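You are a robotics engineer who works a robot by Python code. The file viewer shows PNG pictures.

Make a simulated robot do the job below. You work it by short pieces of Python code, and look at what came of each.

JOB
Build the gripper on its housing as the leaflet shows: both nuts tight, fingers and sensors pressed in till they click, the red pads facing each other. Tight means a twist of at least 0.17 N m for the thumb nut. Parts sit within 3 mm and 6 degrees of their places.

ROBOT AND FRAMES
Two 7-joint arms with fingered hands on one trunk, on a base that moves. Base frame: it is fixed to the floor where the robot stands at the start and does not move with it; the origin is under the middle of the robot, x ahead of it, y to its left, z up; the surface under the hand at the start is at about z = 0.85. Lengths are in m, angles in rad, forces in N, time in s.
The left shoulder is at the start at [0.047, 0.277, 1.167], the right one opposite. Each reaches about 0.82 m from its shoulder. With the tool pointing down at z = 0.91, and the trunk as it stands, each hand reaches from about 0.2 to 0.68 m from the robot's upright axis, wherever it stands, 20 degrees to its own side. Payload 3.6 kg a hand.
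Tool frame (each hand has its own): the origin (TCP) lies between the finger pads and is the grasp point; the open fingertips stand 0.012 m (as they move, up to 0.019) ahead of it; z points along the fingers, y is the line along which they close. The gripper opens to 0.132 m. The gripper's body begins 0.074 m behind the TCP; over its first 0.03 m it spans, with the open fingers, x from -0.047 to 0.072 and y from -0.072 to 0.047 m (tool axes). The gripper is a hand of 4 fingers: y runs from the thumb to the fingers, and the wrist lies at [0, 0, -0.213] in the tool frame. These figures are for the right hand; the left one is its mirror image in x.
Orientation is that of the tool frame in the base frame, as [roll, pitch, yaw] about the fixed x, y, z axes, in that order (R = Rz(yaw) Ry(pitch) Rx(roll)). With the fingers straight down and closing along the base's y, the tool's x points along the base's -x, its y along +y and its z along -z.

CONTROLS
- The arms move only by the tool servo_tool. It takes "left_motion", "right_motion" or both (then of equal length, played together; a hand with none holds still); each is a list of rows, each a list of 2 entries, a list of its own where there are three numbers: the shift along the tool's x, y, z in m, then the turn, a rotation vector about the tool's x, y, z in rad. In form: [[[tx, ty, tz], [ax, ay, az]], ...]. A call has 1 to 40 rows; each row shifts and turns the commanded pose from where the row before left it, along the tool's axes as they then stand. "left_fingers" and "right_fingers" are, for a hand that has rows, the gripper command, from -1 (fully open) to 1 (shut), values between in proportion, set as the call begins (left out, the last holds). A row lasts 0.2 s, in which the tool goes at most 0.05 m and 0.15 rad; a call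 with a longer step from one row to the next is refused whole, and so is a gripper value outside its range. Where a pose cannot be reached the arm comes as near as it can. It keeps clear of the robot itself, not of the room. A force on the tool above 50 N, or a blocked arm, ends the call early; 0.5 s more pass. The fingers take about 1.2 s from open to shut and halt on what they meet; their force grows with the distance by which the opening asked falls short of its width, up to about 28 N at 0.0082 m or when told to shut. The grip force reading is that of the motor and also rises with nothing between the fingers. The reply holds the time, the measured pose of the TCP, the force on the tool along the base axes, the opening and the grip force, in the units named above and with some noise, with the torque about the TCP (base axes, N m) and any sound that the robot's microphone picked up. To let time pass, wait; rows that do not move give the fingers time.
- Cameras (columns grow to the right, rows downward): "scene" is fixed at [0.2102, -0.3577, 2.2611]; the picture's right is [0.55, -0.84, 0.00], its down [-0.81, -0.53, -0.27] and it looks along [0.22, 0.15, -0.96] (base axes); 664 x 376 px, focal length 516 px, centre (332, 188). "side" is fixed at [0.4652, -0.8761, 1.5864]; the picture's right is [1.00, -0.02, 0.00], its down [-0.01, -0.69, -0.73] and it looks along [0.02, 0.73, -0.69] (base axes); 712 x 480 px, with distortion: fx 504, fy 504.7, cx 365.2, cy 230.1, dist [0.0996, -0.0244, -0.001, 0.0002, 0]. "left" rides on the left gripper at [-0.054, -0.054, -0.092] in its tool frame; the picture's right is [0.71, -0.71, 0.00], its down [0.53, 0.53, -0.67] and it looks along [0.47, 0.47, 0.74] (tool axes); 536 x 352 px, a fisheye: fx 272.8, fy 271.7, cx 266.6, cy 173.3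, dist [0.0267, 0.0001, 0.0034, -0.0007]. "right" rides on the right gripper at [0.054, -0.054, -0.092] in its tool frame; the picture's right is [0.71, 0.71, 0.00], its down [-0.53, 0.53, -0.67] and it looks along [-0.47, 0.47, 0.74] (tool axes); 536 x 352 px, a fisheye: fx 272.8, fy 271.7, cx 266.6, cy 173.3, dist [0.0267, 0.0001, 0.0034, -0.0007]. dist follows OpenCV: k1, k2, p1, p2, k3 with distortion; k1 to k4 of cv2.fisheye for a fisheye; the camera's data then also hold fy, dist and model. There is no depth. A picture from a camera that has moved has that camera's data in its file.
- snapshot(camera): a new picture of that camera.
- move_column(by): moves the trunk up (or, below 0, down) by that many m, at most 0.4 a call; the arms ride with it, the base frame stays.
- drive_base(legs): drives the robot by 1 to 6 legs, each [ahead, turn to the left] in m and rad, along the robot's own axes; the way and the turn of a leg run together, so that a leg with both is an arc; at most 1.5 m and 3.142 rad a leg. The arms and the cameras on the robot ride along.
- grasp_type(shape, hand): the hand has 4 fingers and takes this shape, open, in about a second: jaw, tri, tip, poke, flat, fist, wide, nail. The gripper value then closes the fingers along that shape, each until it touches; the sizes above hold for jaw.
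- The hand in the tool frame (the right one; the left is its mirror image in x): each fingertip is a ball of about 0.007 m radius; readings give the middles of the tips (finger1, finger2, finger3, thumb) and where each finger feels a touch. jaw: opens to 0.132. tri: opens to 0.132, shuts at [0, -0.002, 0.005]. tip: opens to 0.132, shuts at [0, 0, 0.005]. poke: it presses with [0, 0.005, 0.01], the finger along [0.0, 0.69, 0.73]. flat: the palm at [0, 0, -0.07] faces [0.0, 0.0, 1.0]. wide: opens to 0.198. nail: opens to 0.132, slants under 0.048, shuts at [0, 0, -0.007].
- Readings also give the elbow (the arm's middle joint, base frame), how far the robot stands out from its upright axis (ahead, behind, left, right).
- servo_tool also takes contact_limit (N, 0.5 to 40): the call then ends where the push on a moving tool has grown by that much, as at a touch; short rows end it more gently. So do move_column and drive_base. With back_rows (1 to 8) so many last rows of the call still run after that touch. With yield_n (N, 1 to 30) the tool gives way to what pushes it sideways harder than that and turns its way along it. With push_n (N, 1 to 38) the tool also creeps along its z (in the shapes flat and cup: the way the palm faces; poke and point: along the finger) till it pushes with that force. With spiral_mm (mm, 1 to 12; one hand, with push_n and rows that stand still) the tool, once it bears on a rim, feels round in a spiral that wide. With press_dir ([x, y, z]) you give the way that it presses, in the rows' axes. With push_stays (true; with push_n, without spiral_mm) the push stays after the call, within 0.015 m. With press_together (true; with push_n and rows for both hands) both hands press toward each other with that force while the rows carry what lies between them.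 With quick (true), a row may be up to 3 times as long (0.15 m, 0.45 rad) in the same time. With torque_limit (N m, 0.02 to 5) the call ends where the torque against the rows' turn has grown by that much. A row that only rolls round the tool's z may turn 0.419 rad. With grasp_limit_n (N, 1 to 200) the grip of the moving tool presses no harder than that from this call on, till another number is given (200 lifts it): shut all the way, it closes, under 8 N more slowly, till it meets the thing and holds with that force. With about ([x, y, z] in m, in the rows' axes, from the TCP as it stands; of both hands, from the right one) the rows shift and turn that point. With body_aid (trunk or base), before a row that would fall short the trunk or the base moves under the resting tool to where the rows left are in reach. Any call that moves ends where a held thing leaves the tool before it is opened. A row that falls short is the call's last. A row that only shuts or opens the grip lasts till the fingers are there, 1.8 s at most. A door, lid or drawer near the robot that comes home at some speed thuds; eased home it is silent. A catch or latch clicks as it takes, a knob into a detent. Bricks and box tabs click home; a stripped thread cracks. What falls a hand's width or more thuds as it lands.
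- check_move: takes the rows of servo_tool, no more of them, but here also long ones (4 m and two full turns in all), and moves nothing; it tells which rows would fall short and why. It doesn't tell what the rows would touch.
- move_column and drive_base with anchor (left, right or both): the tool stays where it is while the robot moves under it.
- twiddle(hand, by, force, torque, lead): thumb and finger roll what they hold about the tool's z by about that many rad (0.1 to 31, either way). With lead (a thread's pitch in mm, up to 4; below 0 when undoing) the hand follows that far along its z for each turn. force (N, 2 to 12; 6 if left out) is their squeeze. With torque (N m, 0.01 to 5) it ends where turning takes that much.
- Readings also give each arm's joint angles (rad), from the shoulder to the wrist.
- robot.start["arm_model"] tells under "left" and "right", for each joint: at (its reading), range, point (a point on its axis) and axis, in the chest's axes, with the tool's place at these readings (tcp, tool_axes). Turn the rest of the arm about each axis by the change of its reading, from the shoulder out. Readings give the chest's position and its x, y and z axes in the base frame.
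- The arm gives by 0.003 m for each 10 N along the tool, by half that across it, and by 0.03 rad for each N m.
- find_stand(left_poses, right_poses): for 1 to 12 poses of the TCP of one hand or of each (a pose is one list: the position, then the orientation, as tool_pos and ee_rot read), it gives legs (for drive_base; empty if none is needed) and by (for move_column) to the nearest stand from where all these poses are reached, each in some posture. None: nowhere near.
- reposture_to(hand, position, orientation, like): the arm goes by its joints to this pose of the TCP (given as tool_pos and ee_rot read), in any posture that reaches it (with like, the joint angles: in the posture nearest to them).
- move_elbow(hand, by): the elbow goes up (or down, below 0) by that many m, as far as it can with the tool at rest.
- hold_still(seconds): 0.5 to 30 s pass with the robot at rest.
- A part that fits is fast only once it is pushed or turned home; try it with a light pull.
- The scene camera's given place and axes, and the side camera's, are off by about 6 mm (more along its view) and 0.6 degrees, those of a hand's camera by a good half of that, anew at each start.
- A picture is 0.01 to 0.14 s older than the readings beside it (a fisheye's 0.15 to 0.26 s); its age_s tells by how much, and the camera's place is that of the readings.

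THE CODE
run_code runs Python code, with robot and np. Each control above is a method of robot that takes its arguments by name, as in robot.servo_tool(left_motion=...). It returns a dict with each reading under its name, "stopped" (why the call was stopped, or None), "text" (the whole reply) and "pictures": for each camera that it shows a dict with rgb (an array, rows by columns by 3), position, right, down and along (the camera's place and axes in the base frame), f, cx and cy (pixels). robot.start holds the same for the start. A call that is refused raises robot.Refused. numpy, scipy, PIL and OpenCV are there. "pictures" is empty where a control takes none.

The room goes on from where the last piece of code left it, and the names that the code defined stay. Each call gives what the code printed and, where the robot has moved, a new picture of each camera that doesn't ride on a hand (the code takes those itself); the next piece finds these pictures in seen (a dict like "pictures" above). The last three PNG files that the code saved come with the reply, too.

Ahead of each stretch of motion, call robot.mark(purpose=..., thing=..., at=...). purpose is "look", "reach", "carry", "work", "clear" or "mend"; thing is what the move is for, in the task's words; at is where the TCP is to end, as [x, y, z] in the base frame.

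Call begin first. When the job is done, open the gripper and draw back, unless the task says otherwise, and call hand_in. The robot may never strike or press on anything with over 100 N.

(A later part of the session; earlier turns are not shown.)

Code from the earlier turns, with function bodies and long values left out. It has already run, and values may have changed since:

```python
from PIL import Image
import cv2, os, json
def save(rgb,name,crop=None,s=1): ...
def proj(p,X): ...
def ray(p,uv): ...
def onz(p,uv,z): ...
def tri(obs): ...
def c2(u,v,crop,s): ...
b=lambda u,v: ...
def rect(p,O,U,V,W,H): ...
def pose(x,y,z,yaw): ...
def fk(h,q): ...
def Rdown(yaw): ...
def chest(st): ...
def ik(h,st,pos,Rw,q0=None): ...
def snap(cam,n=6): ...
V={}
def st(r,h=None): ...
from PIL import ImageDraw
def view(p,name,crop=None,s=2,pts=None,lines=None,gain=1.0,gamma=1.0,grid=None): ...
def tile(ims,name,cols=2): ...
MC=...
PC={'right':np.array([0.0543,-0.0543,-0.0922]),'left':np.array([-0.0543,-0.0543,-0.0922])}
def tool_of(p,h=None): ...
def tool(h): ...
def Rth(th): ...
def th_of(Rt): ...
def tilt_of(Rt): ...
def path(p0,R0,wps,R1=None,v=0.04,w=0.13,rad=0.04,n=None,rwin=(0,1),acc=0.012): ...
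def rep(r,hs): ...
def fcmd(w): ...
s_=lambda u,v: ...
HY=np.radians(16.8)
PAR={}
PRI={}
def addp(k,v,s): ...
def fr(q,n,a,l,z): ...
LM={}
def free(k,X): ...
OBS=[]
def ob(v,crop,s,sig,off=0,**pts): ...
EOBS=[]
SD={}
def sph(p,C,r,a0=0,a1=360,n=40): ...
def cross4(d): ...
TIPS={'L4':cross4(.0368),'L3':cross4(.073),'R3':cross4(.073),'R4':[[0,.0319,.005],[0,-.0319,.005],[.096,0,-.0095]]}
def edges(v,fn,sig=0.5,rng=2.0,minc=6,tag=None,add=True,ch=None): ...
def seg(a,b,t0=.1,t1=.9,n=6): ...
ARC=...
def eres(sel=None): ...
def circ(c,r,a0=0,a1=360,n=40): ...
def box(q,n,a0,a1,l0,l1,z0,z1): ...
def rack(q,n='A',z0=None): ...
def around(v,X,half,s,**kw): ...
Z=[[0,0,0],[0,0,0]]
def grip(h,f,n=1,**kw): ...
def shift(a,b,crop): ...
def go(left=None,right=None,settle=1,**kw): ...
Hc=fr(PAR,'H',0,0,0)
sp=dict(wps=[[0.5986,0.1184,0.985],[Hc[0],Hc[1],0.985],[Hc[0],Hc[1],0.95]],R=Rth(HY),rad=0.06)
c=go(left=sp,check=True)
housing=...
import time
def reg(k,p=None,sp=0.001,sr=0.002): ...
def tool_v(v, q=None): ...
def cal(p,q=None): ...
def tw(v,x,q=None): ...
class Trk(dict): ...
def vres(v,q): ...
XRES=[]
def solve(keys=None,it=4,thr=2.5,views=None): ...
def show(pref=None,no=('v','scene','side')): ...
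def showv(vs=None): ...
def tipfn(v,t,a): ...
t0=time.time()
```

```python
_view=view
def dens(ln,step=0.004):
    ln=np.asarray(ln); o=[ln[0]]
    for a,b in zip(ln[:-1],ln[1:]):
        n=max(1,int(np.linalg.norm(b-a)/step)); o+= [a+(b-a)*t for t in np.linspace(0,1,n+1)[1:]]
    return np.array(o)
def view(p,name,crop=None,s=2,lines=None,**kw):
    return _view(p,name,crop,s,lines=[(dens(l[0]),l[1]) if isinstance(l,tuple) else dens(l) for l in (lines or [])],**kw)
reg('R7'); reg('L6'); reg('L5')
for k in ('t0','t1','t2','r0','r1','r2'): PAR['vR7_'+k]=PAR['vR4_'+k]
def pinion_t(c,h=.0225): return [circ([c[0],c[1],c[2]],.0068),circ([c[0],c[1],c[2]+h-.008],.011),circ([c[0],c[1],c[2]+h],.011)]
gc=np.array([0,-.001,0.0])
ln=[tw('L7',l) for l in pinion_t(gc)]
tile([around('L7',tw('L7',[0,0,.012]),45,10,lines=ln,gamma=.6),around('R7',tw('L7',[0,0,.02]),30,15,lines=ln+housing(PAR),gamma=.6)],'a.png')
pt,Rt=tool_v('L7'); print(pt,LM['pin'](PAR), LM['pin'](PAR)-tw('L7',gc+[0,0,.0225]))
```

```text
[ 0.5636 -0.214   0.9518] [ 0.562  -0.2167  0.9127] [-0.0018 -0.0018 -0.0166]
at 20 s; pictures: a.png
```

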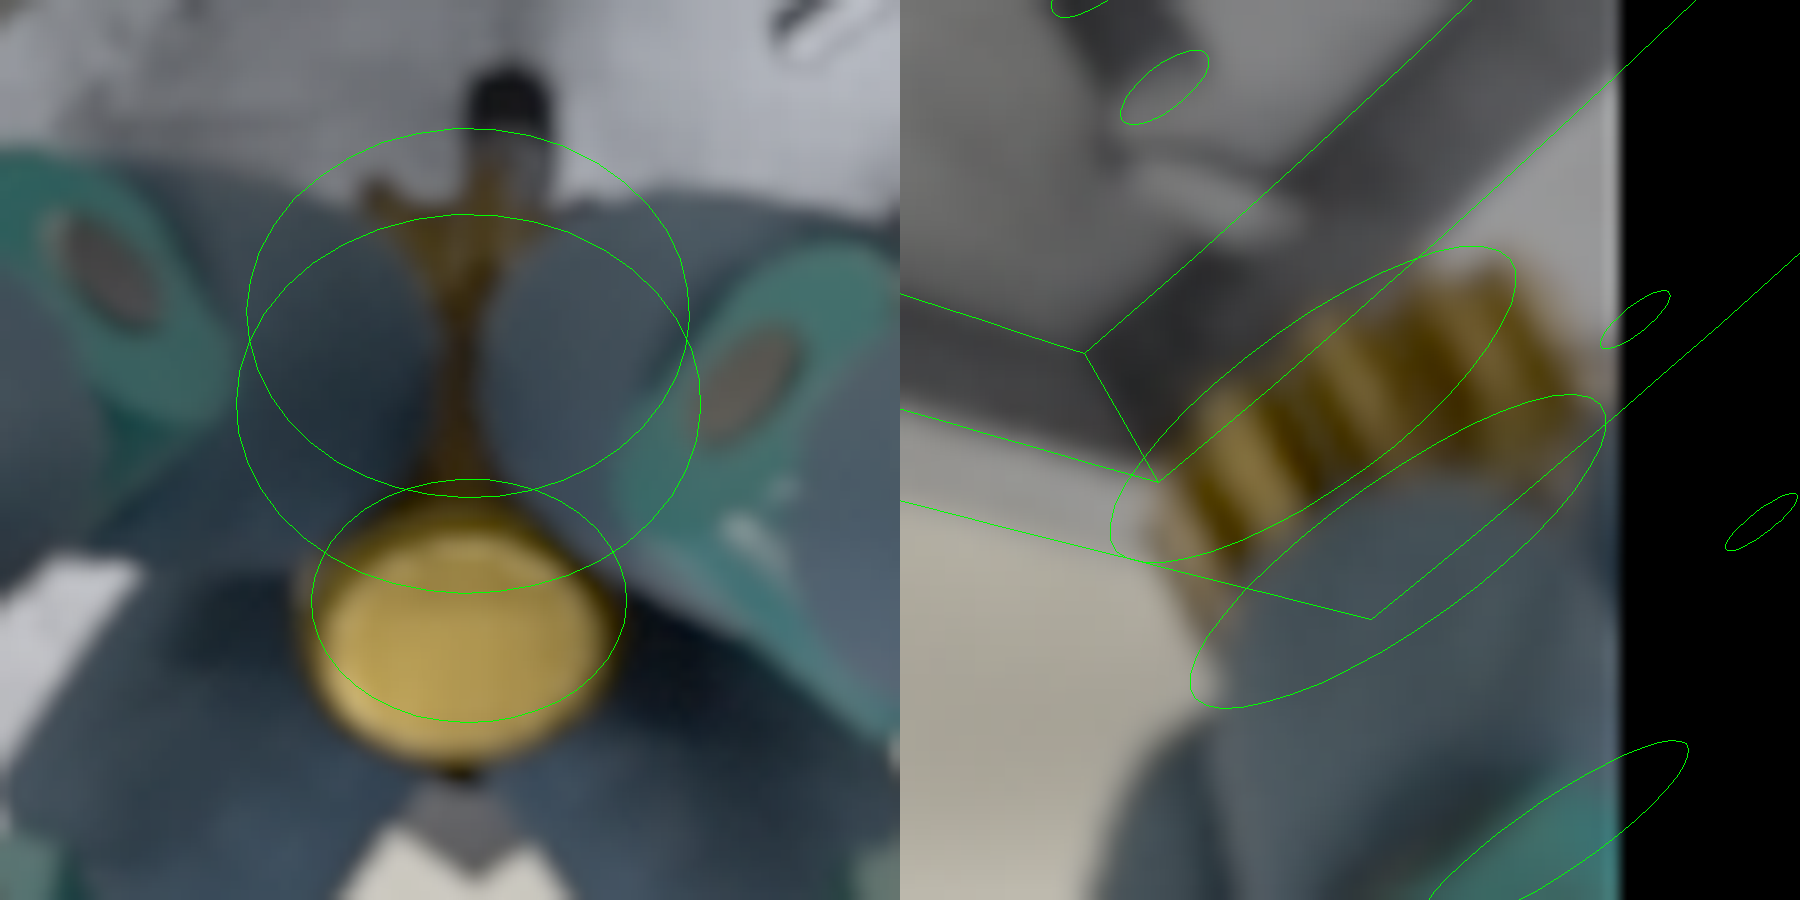

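```python
robot.mark(purpose='carry',thing='pinion onto its pin',at=[0.561,-0.216,0.926])
r=go(left=dict(wps=[[-.0019,-.002,-.008],[-.0019,-.002,-.0155]],rel=True,R=Rth(HY),v=0.008,rad=0.005),settle=0)
r=go(left=dict(wps=[[0,0,-.013]],rel=True,v=0.0015),contact_limit=3,settle=0); print(r['left_touch'])
reg('L8',snap('left')); reg('R8',snap('right'))
tile([view(V['L8'],None,(190,60,370,200),5,gamma=.7),view(V['R8'],None,(456,160,536,280),7,gamma=.6)],'a.png')
```

```text
t 20.8 stopped: None
   ["left joints allow a turn about the tool's z of: [3.142, -2.793]"]
   left [ 0.5622 -0.2157  0.9351] th 16.84 tilt [-0.0009  0.0004] F [-0.2, -0.8, 0.1] M [-0.01, 0.0, -0.02] w 0.0108 g 9.7
t 23.3 stopped: stopped in row 10 (left hand): the force on the tool changed by as much as was asked; the commanded pose now lies on the row's line, as far along as the tool got
   ["left joints allow a turn about the tool's z of: [3.142, -2.793]", "stopped in row 10 (left hand): the force on the tool changed by as much as was asked; the commanded pose now lies on the row's line, as far along as the tool got"]
   left [ 0.5617 -0.2167  0.9272] th 16.81 tilt [-0.0007 -0.0015] F [1.9, -1.3, 0.2] M [0.0, -0.01, 0.03] w 0.0111 g 9.8
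[[-0.0067, -0.0004, 0.0047], [0.0002, 0.0055, 0.0048], [0.0068, -0.0001, 0.0045], [0.0005, -0.0081, 0.0053]]
at 23 s; pictures: scene, side, a.png
```

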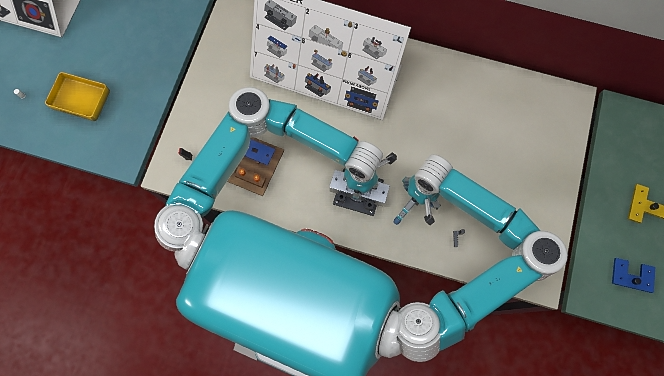

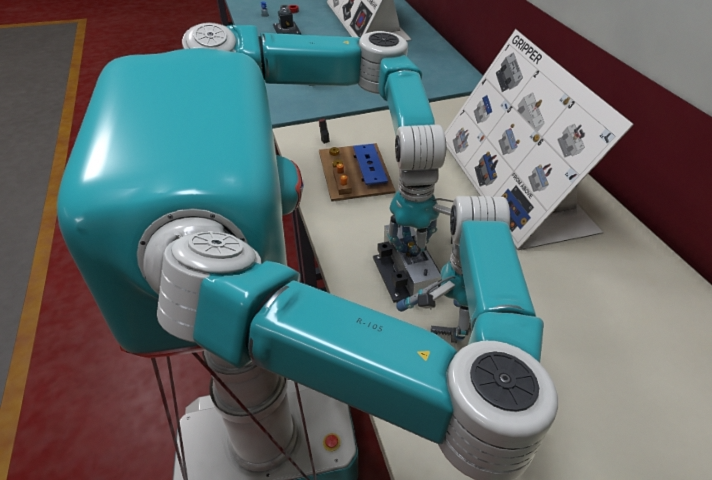

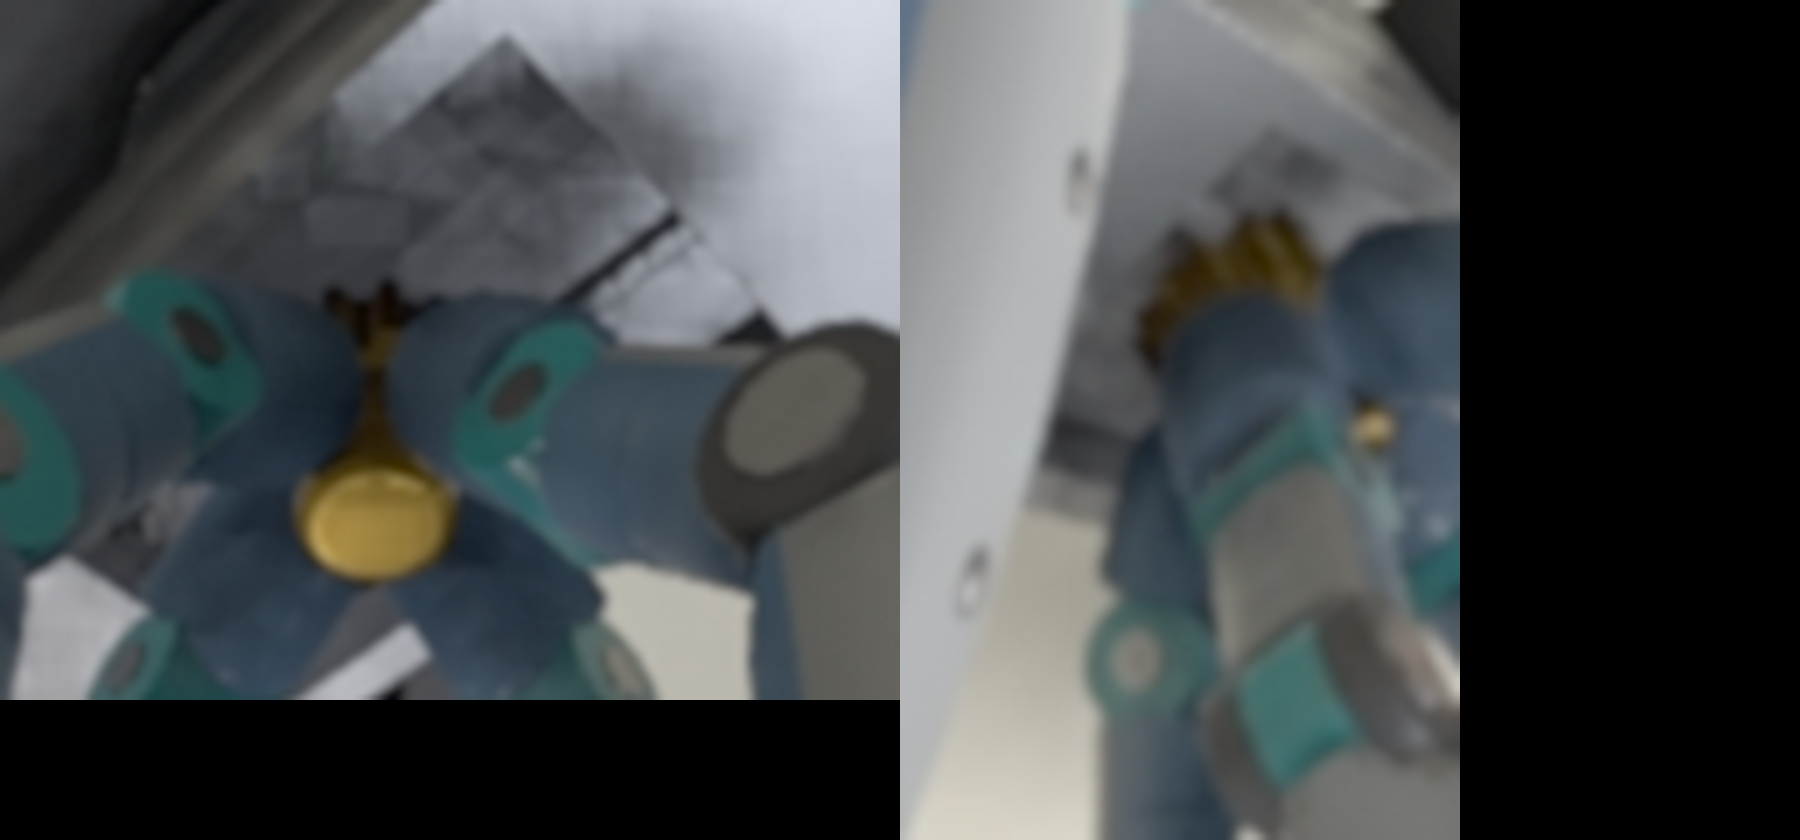

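```python
def ortho(v,n,a0,a1,l0,l1,z,res=0.00005,gamma=.7,tick=.005,lines=None,q=None):
    # top view in frame n: a to the right, l up
    q=q or PAR; p=cal(V[v]); W=int((a1-a0)/res); H=int((l1-l0)/res)
    O=fr(q,n,a0,l1,z); im=rect(p,O,fr(q,n,a1,l1,z)-O,fr(q,n,a0,l0,z)-O,W,H)
    im=Image.fromarray((255*(im/255)**gamma).astype(np.uint8)); d=ImageDraw.Draw(im)
    for a in np.arange(np.ceil(a0/tick),a1/tick)*tick:
        x=(a-a0)/res; d.text((x+2,2),'%g'%round(a*1000,1),fill=(255,255,0))
        for l in np.arange(np.ceil(l0/tick),l1/tick)*tick:
            y=(l1-l)/res; d.line([(x-3,y),(x+3,y)],fill=(255,255,0)); d.line([(x,y-3),(x,y+3)],fill=(255,255,0))
    for l in np.arange(np.ceil(l0/tick),l1/tick)*tick: d.text((2,(l1-l)/res+2),'%g'%round(l*1000,1),fill=(255,255,0))
    for ln in lines or []:
        d.line([((a-a0)/res,(l1-l)/res) for a,l in ln],fill=(0,255,0))
    return im
tile([ortho('R7','A',-.045,.008,-.008,.024,PAR['barz']),ortho('R7','A',-.045,.008,-.008,.024,PAR['tabz'])],'a.png',1)
g=LM['pinion'](PAR); Gq=dict(Gx=g[0],Gy=g[1],Gpsi=PAR['Hpsi'])
tile([ortho('L4','G',-.015,.015,-.015,.015,g[2]-.0145,q=Gq),ortho('L4','G',-.015,.015,-.015,.015,g[2]-.0225,q=Gq),ortho('L8','H',-.015,.015,-.015,.015,PAR['pz']+.008,gamma=.5),ortho('L8','H',-.015,.015,-.015,.015,PAR['pz'],gamma=.5)],'b.png',2)
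ortho('L7','H',-.028,.028,-.04,.012,PAR['pz']+.002).save('c.png')
```

```text
at 23 s; pictures: a.png, b.png, c.png
```

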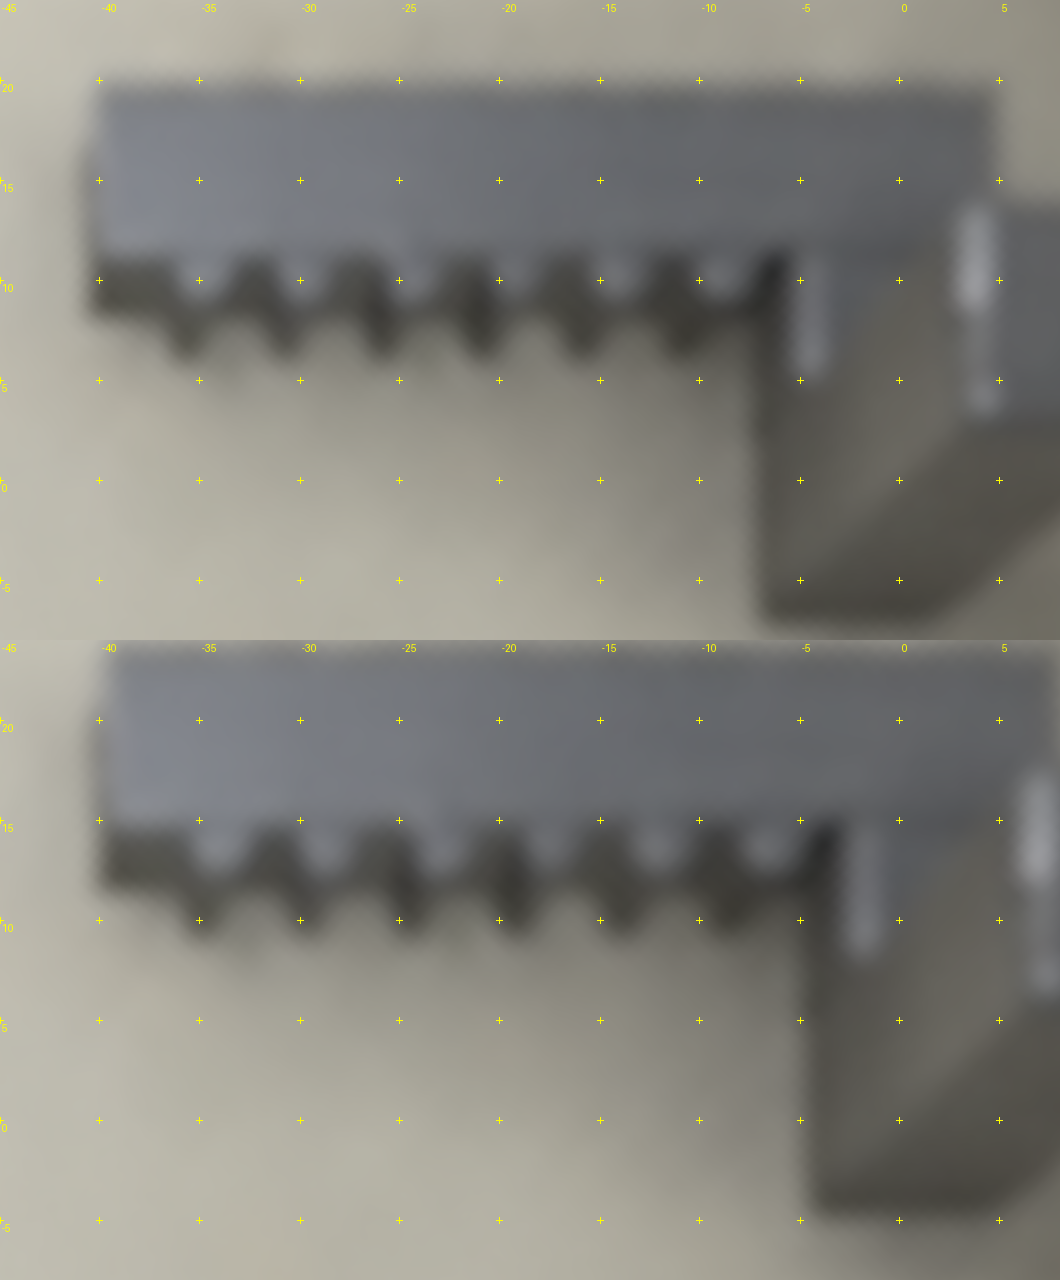

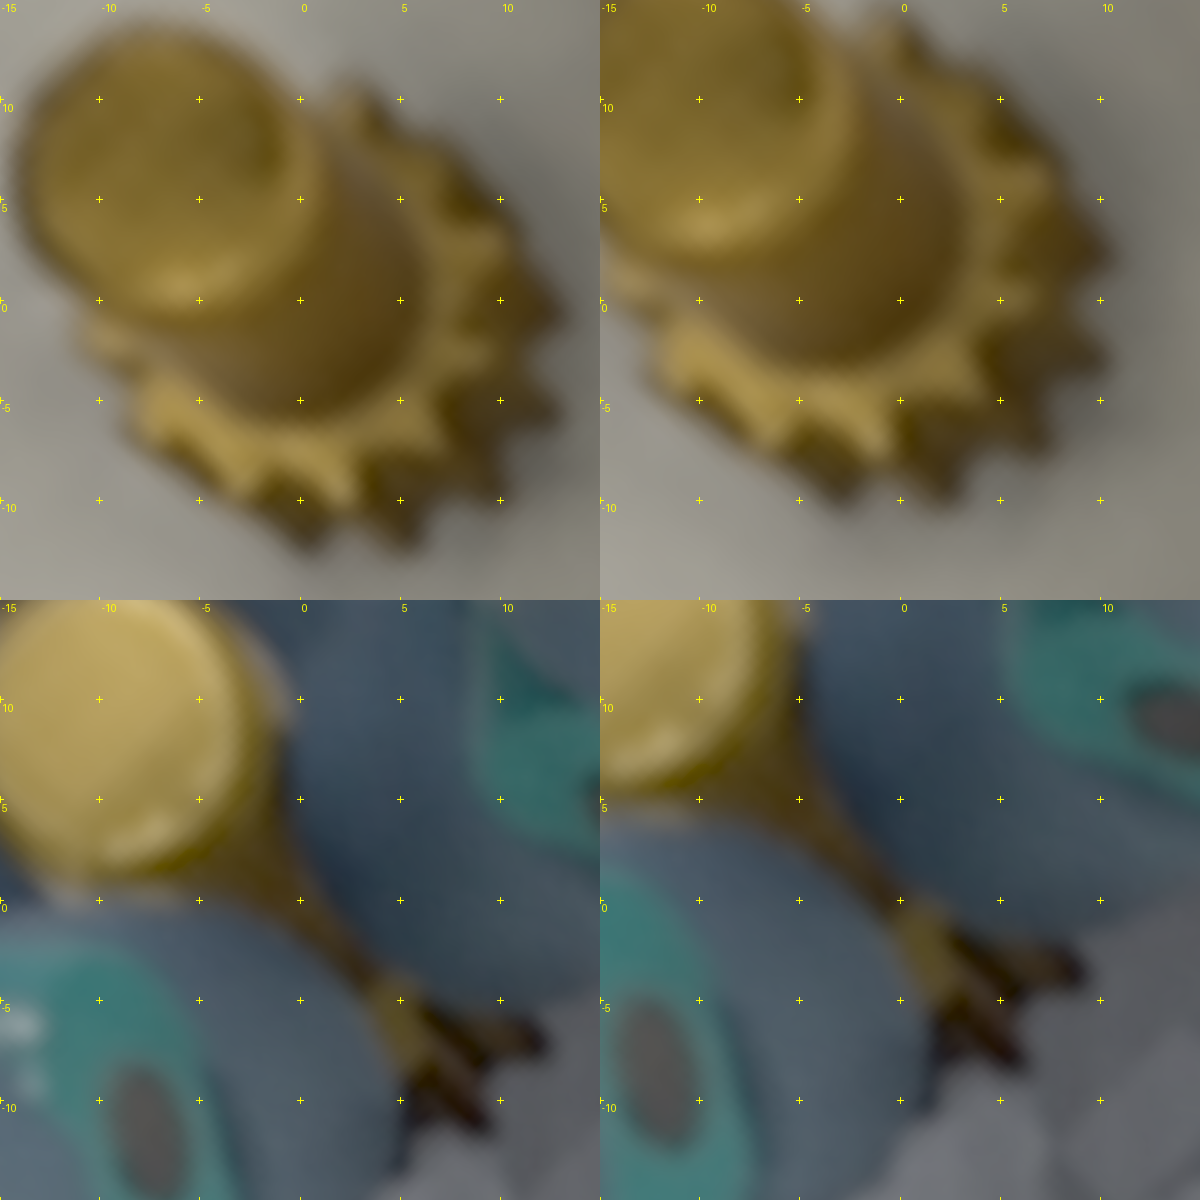

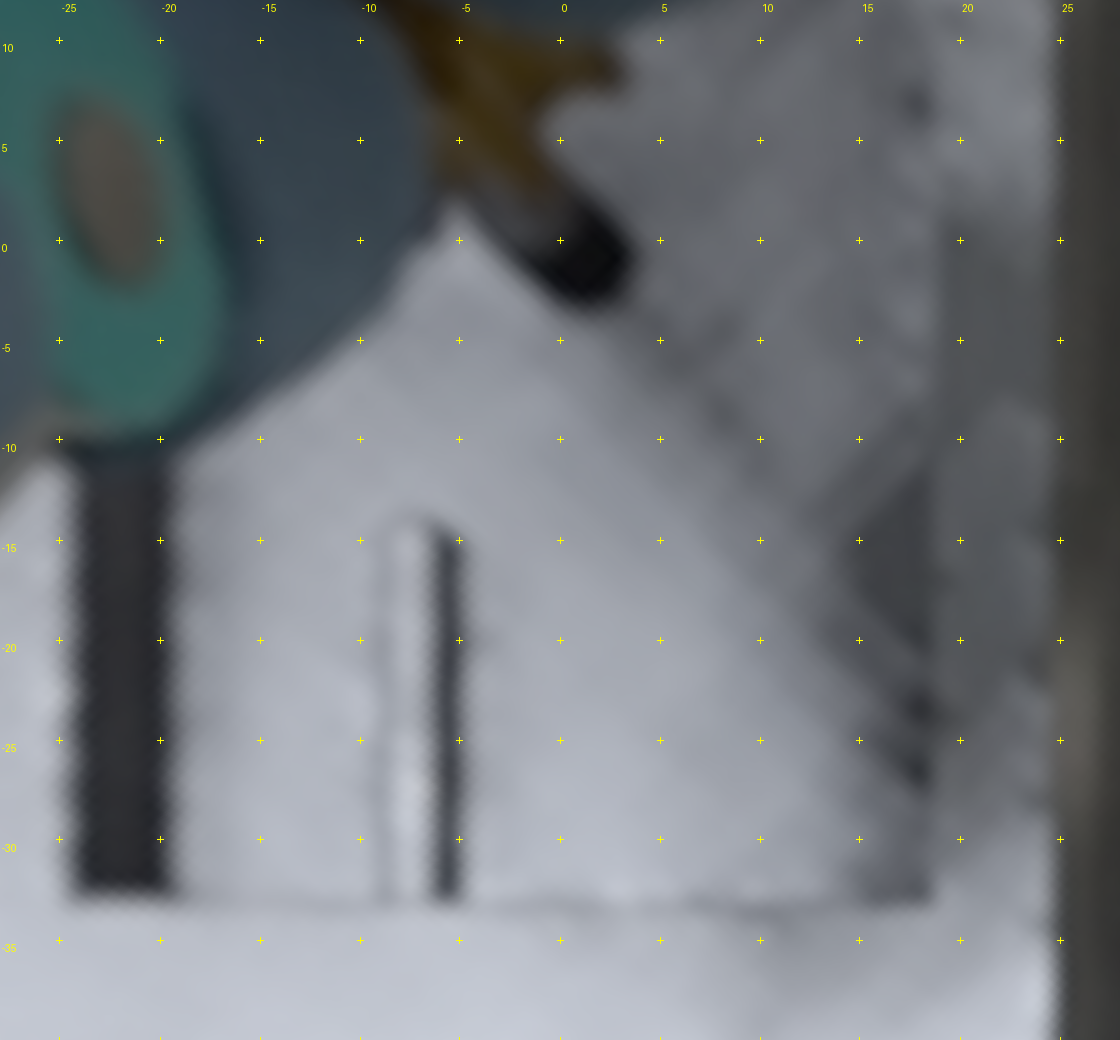

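```python
robot.mark(purpose='work',thing='pinion: seat it on its pin',at=[0.5617,-0.2167,0.926])
r=robot.servo_tool(left_motion=[[[0,0,0],[0,0,0.06]]]*2+[Z]*2,push_n=3); rep(r,['left']); print(r['left_touch'])
reg('L9',snap('left')); reg('R9',snap('right'))
tile([view(cal(V['L9']),None,(190,60,370,200),5,gamma=.7,lines=housing(PAR)),view(cal(V['R9']),None,(456,160,536,280),7,gamma=.6)],'a.png')
```

```text
t 24.6 stopped: None
   ["left joints allow a turn about the tool's z of: [2.967, -2.967]"]
   left [ 0.5629 -0.2159  0.9264] th 9.95 tilt [ 0.0014 -0.0018] F [2.5, -0.9, 2.5] M [-0.02, -0.03, 0.03] w 0.0111 g 9.7
[[-0.0075, -0.0005, 0.0043], [-0.0004, 0.006, 0.0052], [0.0067, -0.0003, 0.0045], [-0.0005, -0.0077, 0.0053]]
at 25 s; pictures: scene, side, a.png
```

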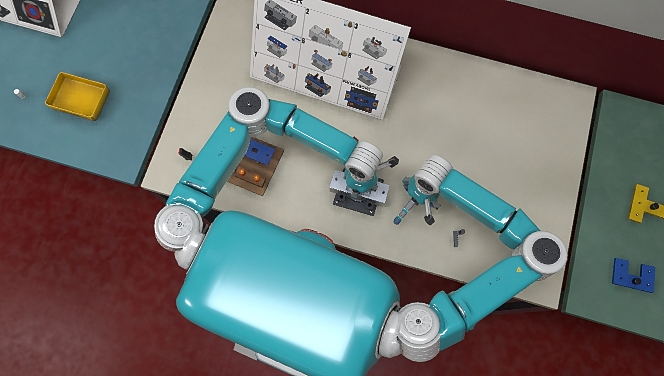

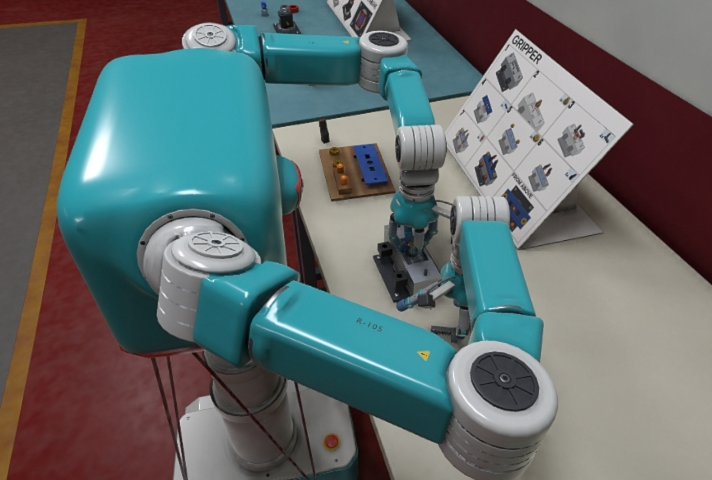

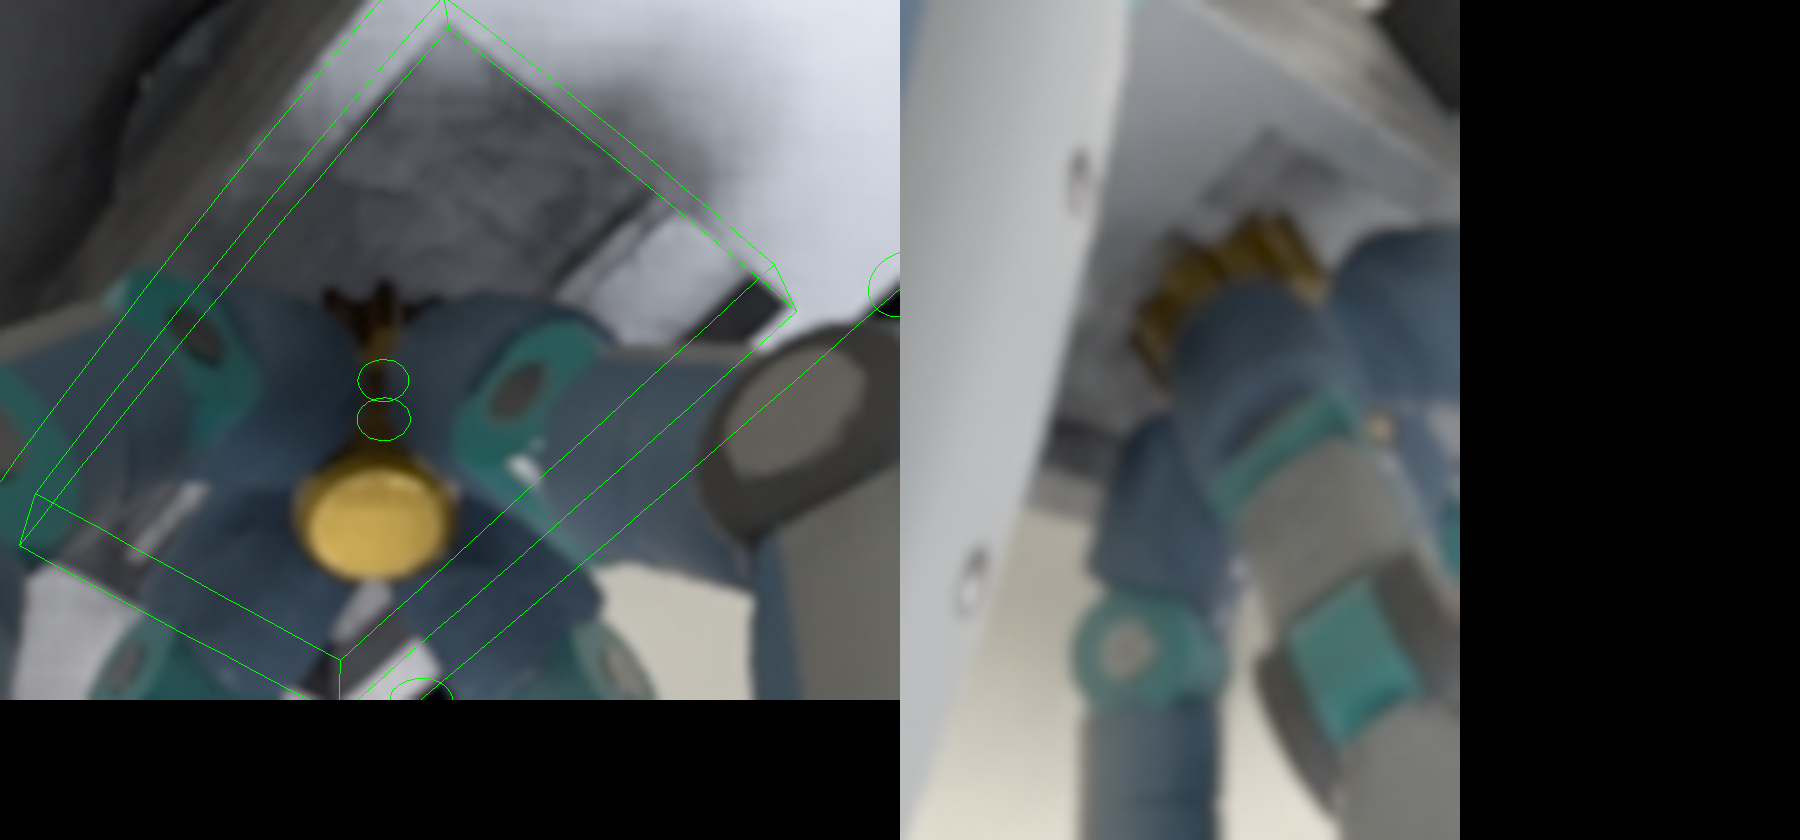

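```python
robot.mark(purpose='clear',thing='pinion',at=[0.562,-0.216,0.98])
r=grip('left',fcmd(0.028))
reg('L10',snap('left'))
def cover(q,n='C',z=None):
    z=q['Cz'] if z is None else z
    o=box(q,n,-q['CW']/2,q['CW']/2,-q['CL']/2,q['CL']/2,z-.004,z)+[circ(fr(q,n,0,s*q['ds'],z),.003) for s in(1,-1)]+[circ(fr(q,n,0,0,z),.0073)]
    for s in (1,-1): o+=box(q,n,-.0053,.0053,s*q['wl']-.0075,s*q['wl']+.0075,z,z)[:1]
    return o
def fake(h,pos,th,src):
    p=dict(V[src]); Rt=Rth(th); Mw=MC[h]@Rt.T; p['position']=np.array(pos)+Rt@PC[h]; p['right'],p['down'],p['along']=Mw; return p
ims=[]
for dth in (45,-45):
    p=fake('left',fr(PAR,'H',0,0,.95),PAR['Hpsi']+np.radians(dth),'L4')
    ims.append(view(p,None,s=1.7,lines=housing(PAR)+[(l,(255,0,0)) for l in cover(PAR,'H',.947)]))
ims.append(view(V['L10'],None,(150,30,400,210),s=3.3,gamma=.7))
tile(ims,'a.png',2)
```

```text
t 26.1 stopped: None
   ["left joints allow a turn about the tool's z of: [2.967, -2.967]"]
   left [ 0.5627 -0.2164  0.9262] th 9.94 tilt [ 0.0013 -0.0019] F [0.0, 0.5, 3.5] M [-0.02, 0.01, -0.01] w 0.029 g 0.0
   tips [[-0.0199, -0.0001, 0.0045], [0.0007, 0.0195, 0.0045], [0.0195, 0.0002, 0.0039], [0.0, -0.0206, 0.005]] {'left_touch': [[-0.0205, 0.003, 0.0108], None, [0.0185, -0.0039, 0.0111], None]}
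at 26 s; pictures: scene, side, a.png
```

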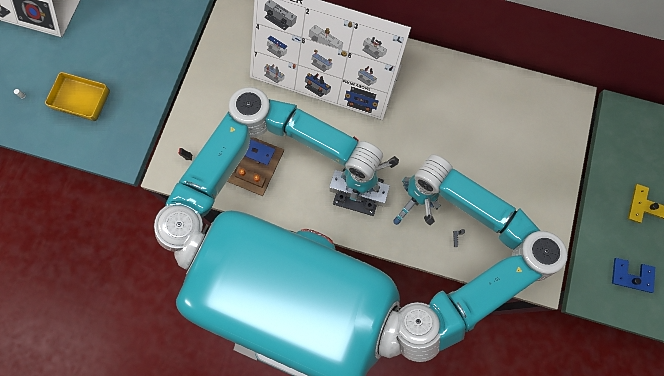

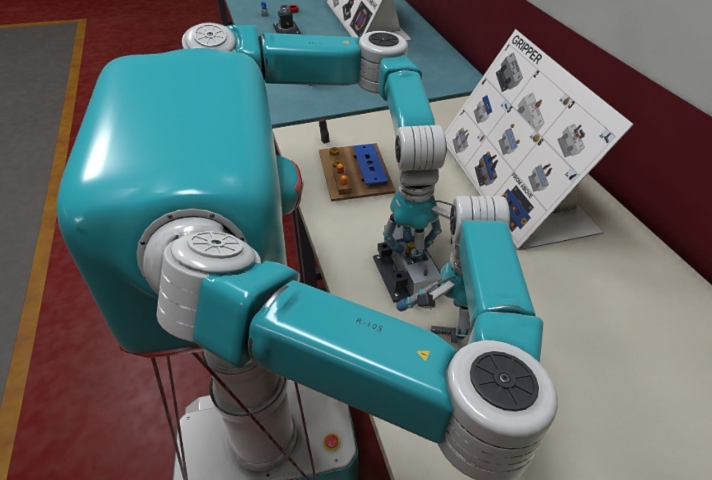

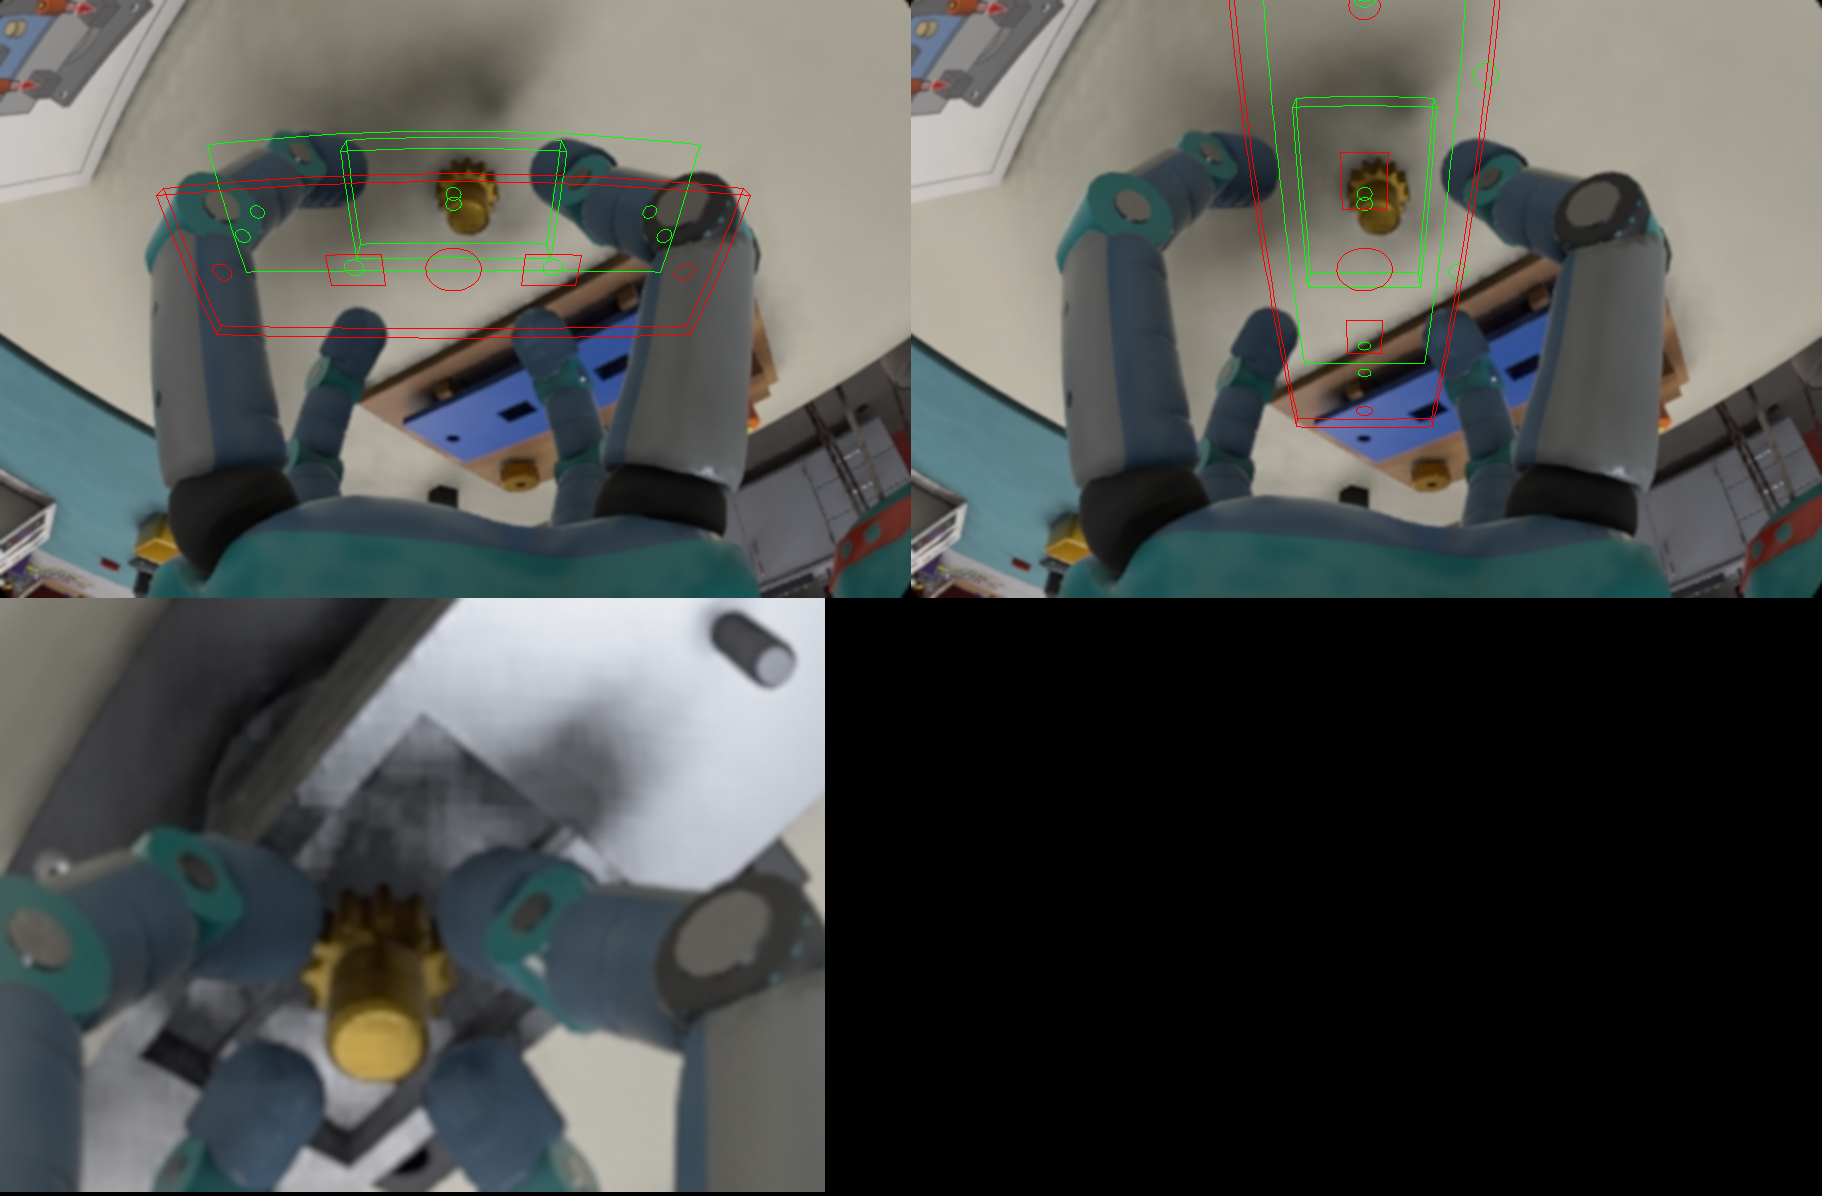

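```python
reg('R10',snap('right'))
for k in ('t0','t1','t2','r0','r1','r2'): PAR['vR10_'+k]=PAR['vR4_'+k]
dR=fr(PAR,'A',0,0,0.874)-tool_v('R10')[0]; print(dR)
pl=tool('left')[0]; Cc=fr(PAR,'C',0,0,0.915)
spL=dict(wps=[[pl[0],pl[1],0.985],[Cc[0],Cc[1],0.985],Cc],R=Rth(PAR['Cpsi']-np.pi/4),rad=0.05,rwin=(0.1,0.9))
spR=dict(wps=[[dR[0],dR[1],dR[2]*0.4],dR],rel=True,R=Rth(PAR['Apsi']),f=fcmd(0.026),rwin=(0,0.5))
c=go(left=spL,right=spR,check=True); print(c)
if c.startswith('every row'):
    robot.mark(purpose='reach',thing='first rack (right hand); cover (left hand)',at=list(fr(PAR,'A',0,0,0.874)))
    r=go(left=spL,right=spR); print(r['right_fingertips'])
    reg('L11',snap('left')); reg('R11',snap('right')); reg('D11',snap('side'))
    view(cal(V['L11']),'a.png',s=3,lines=cover(PAR)); view(cal(V['R11']),'b.png',(180,60,400,230),s=6,lines=rack(PAR),gamma=.7)
```

```text
[-0.0021 -0.0062 -0.0343]
every row is in reach
left fingertips at the last pose, as now bent (base frame): [[0.511, 0.107, 0.909], [0.506, 0.135, 0.908], [0.478, 0.13, 0.909], [0.482, 0.101, 0.908]]
right fingertips at the last pose, as now bent (base frame): [[0.533, -0.359, 0.882], [0.632, -0.342, 0.868], [0.722, -0.387, 0.882], [0.623, -0.404, 0.868]]
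t 29.6 stopped: None
   ["left joints allow a turn about the tool's z of: [1.745, -4.189]", "right joints allow a turn about the tool's z of: [2.967, -2.967]"]
   left [0.4951 0.1196 0.9141] th -34.50 tilt [ 0.0011 -0.0009] F [-1.0, 0.7, -0.4] M [0.04, 0.01, 0.01] w 0.029 g 0.1
   right [ 0.627  -0.3737  0.8725] th -8.14 tilt [0.0031 0.0036] F [-0.7, 0.1, 0.3] M [-0.01, -0.03, 0.01] w 0.0265 g 0.1
[[0.0962, -0.0001, -0.009], [0.0001, 0.0198, 0.0043], [-0.0958, 0.0003, -0.0096], [-0.0001, -0.0196, 0.0048]]
at 30 s; pictures: scene, side, a.png, b.png
```

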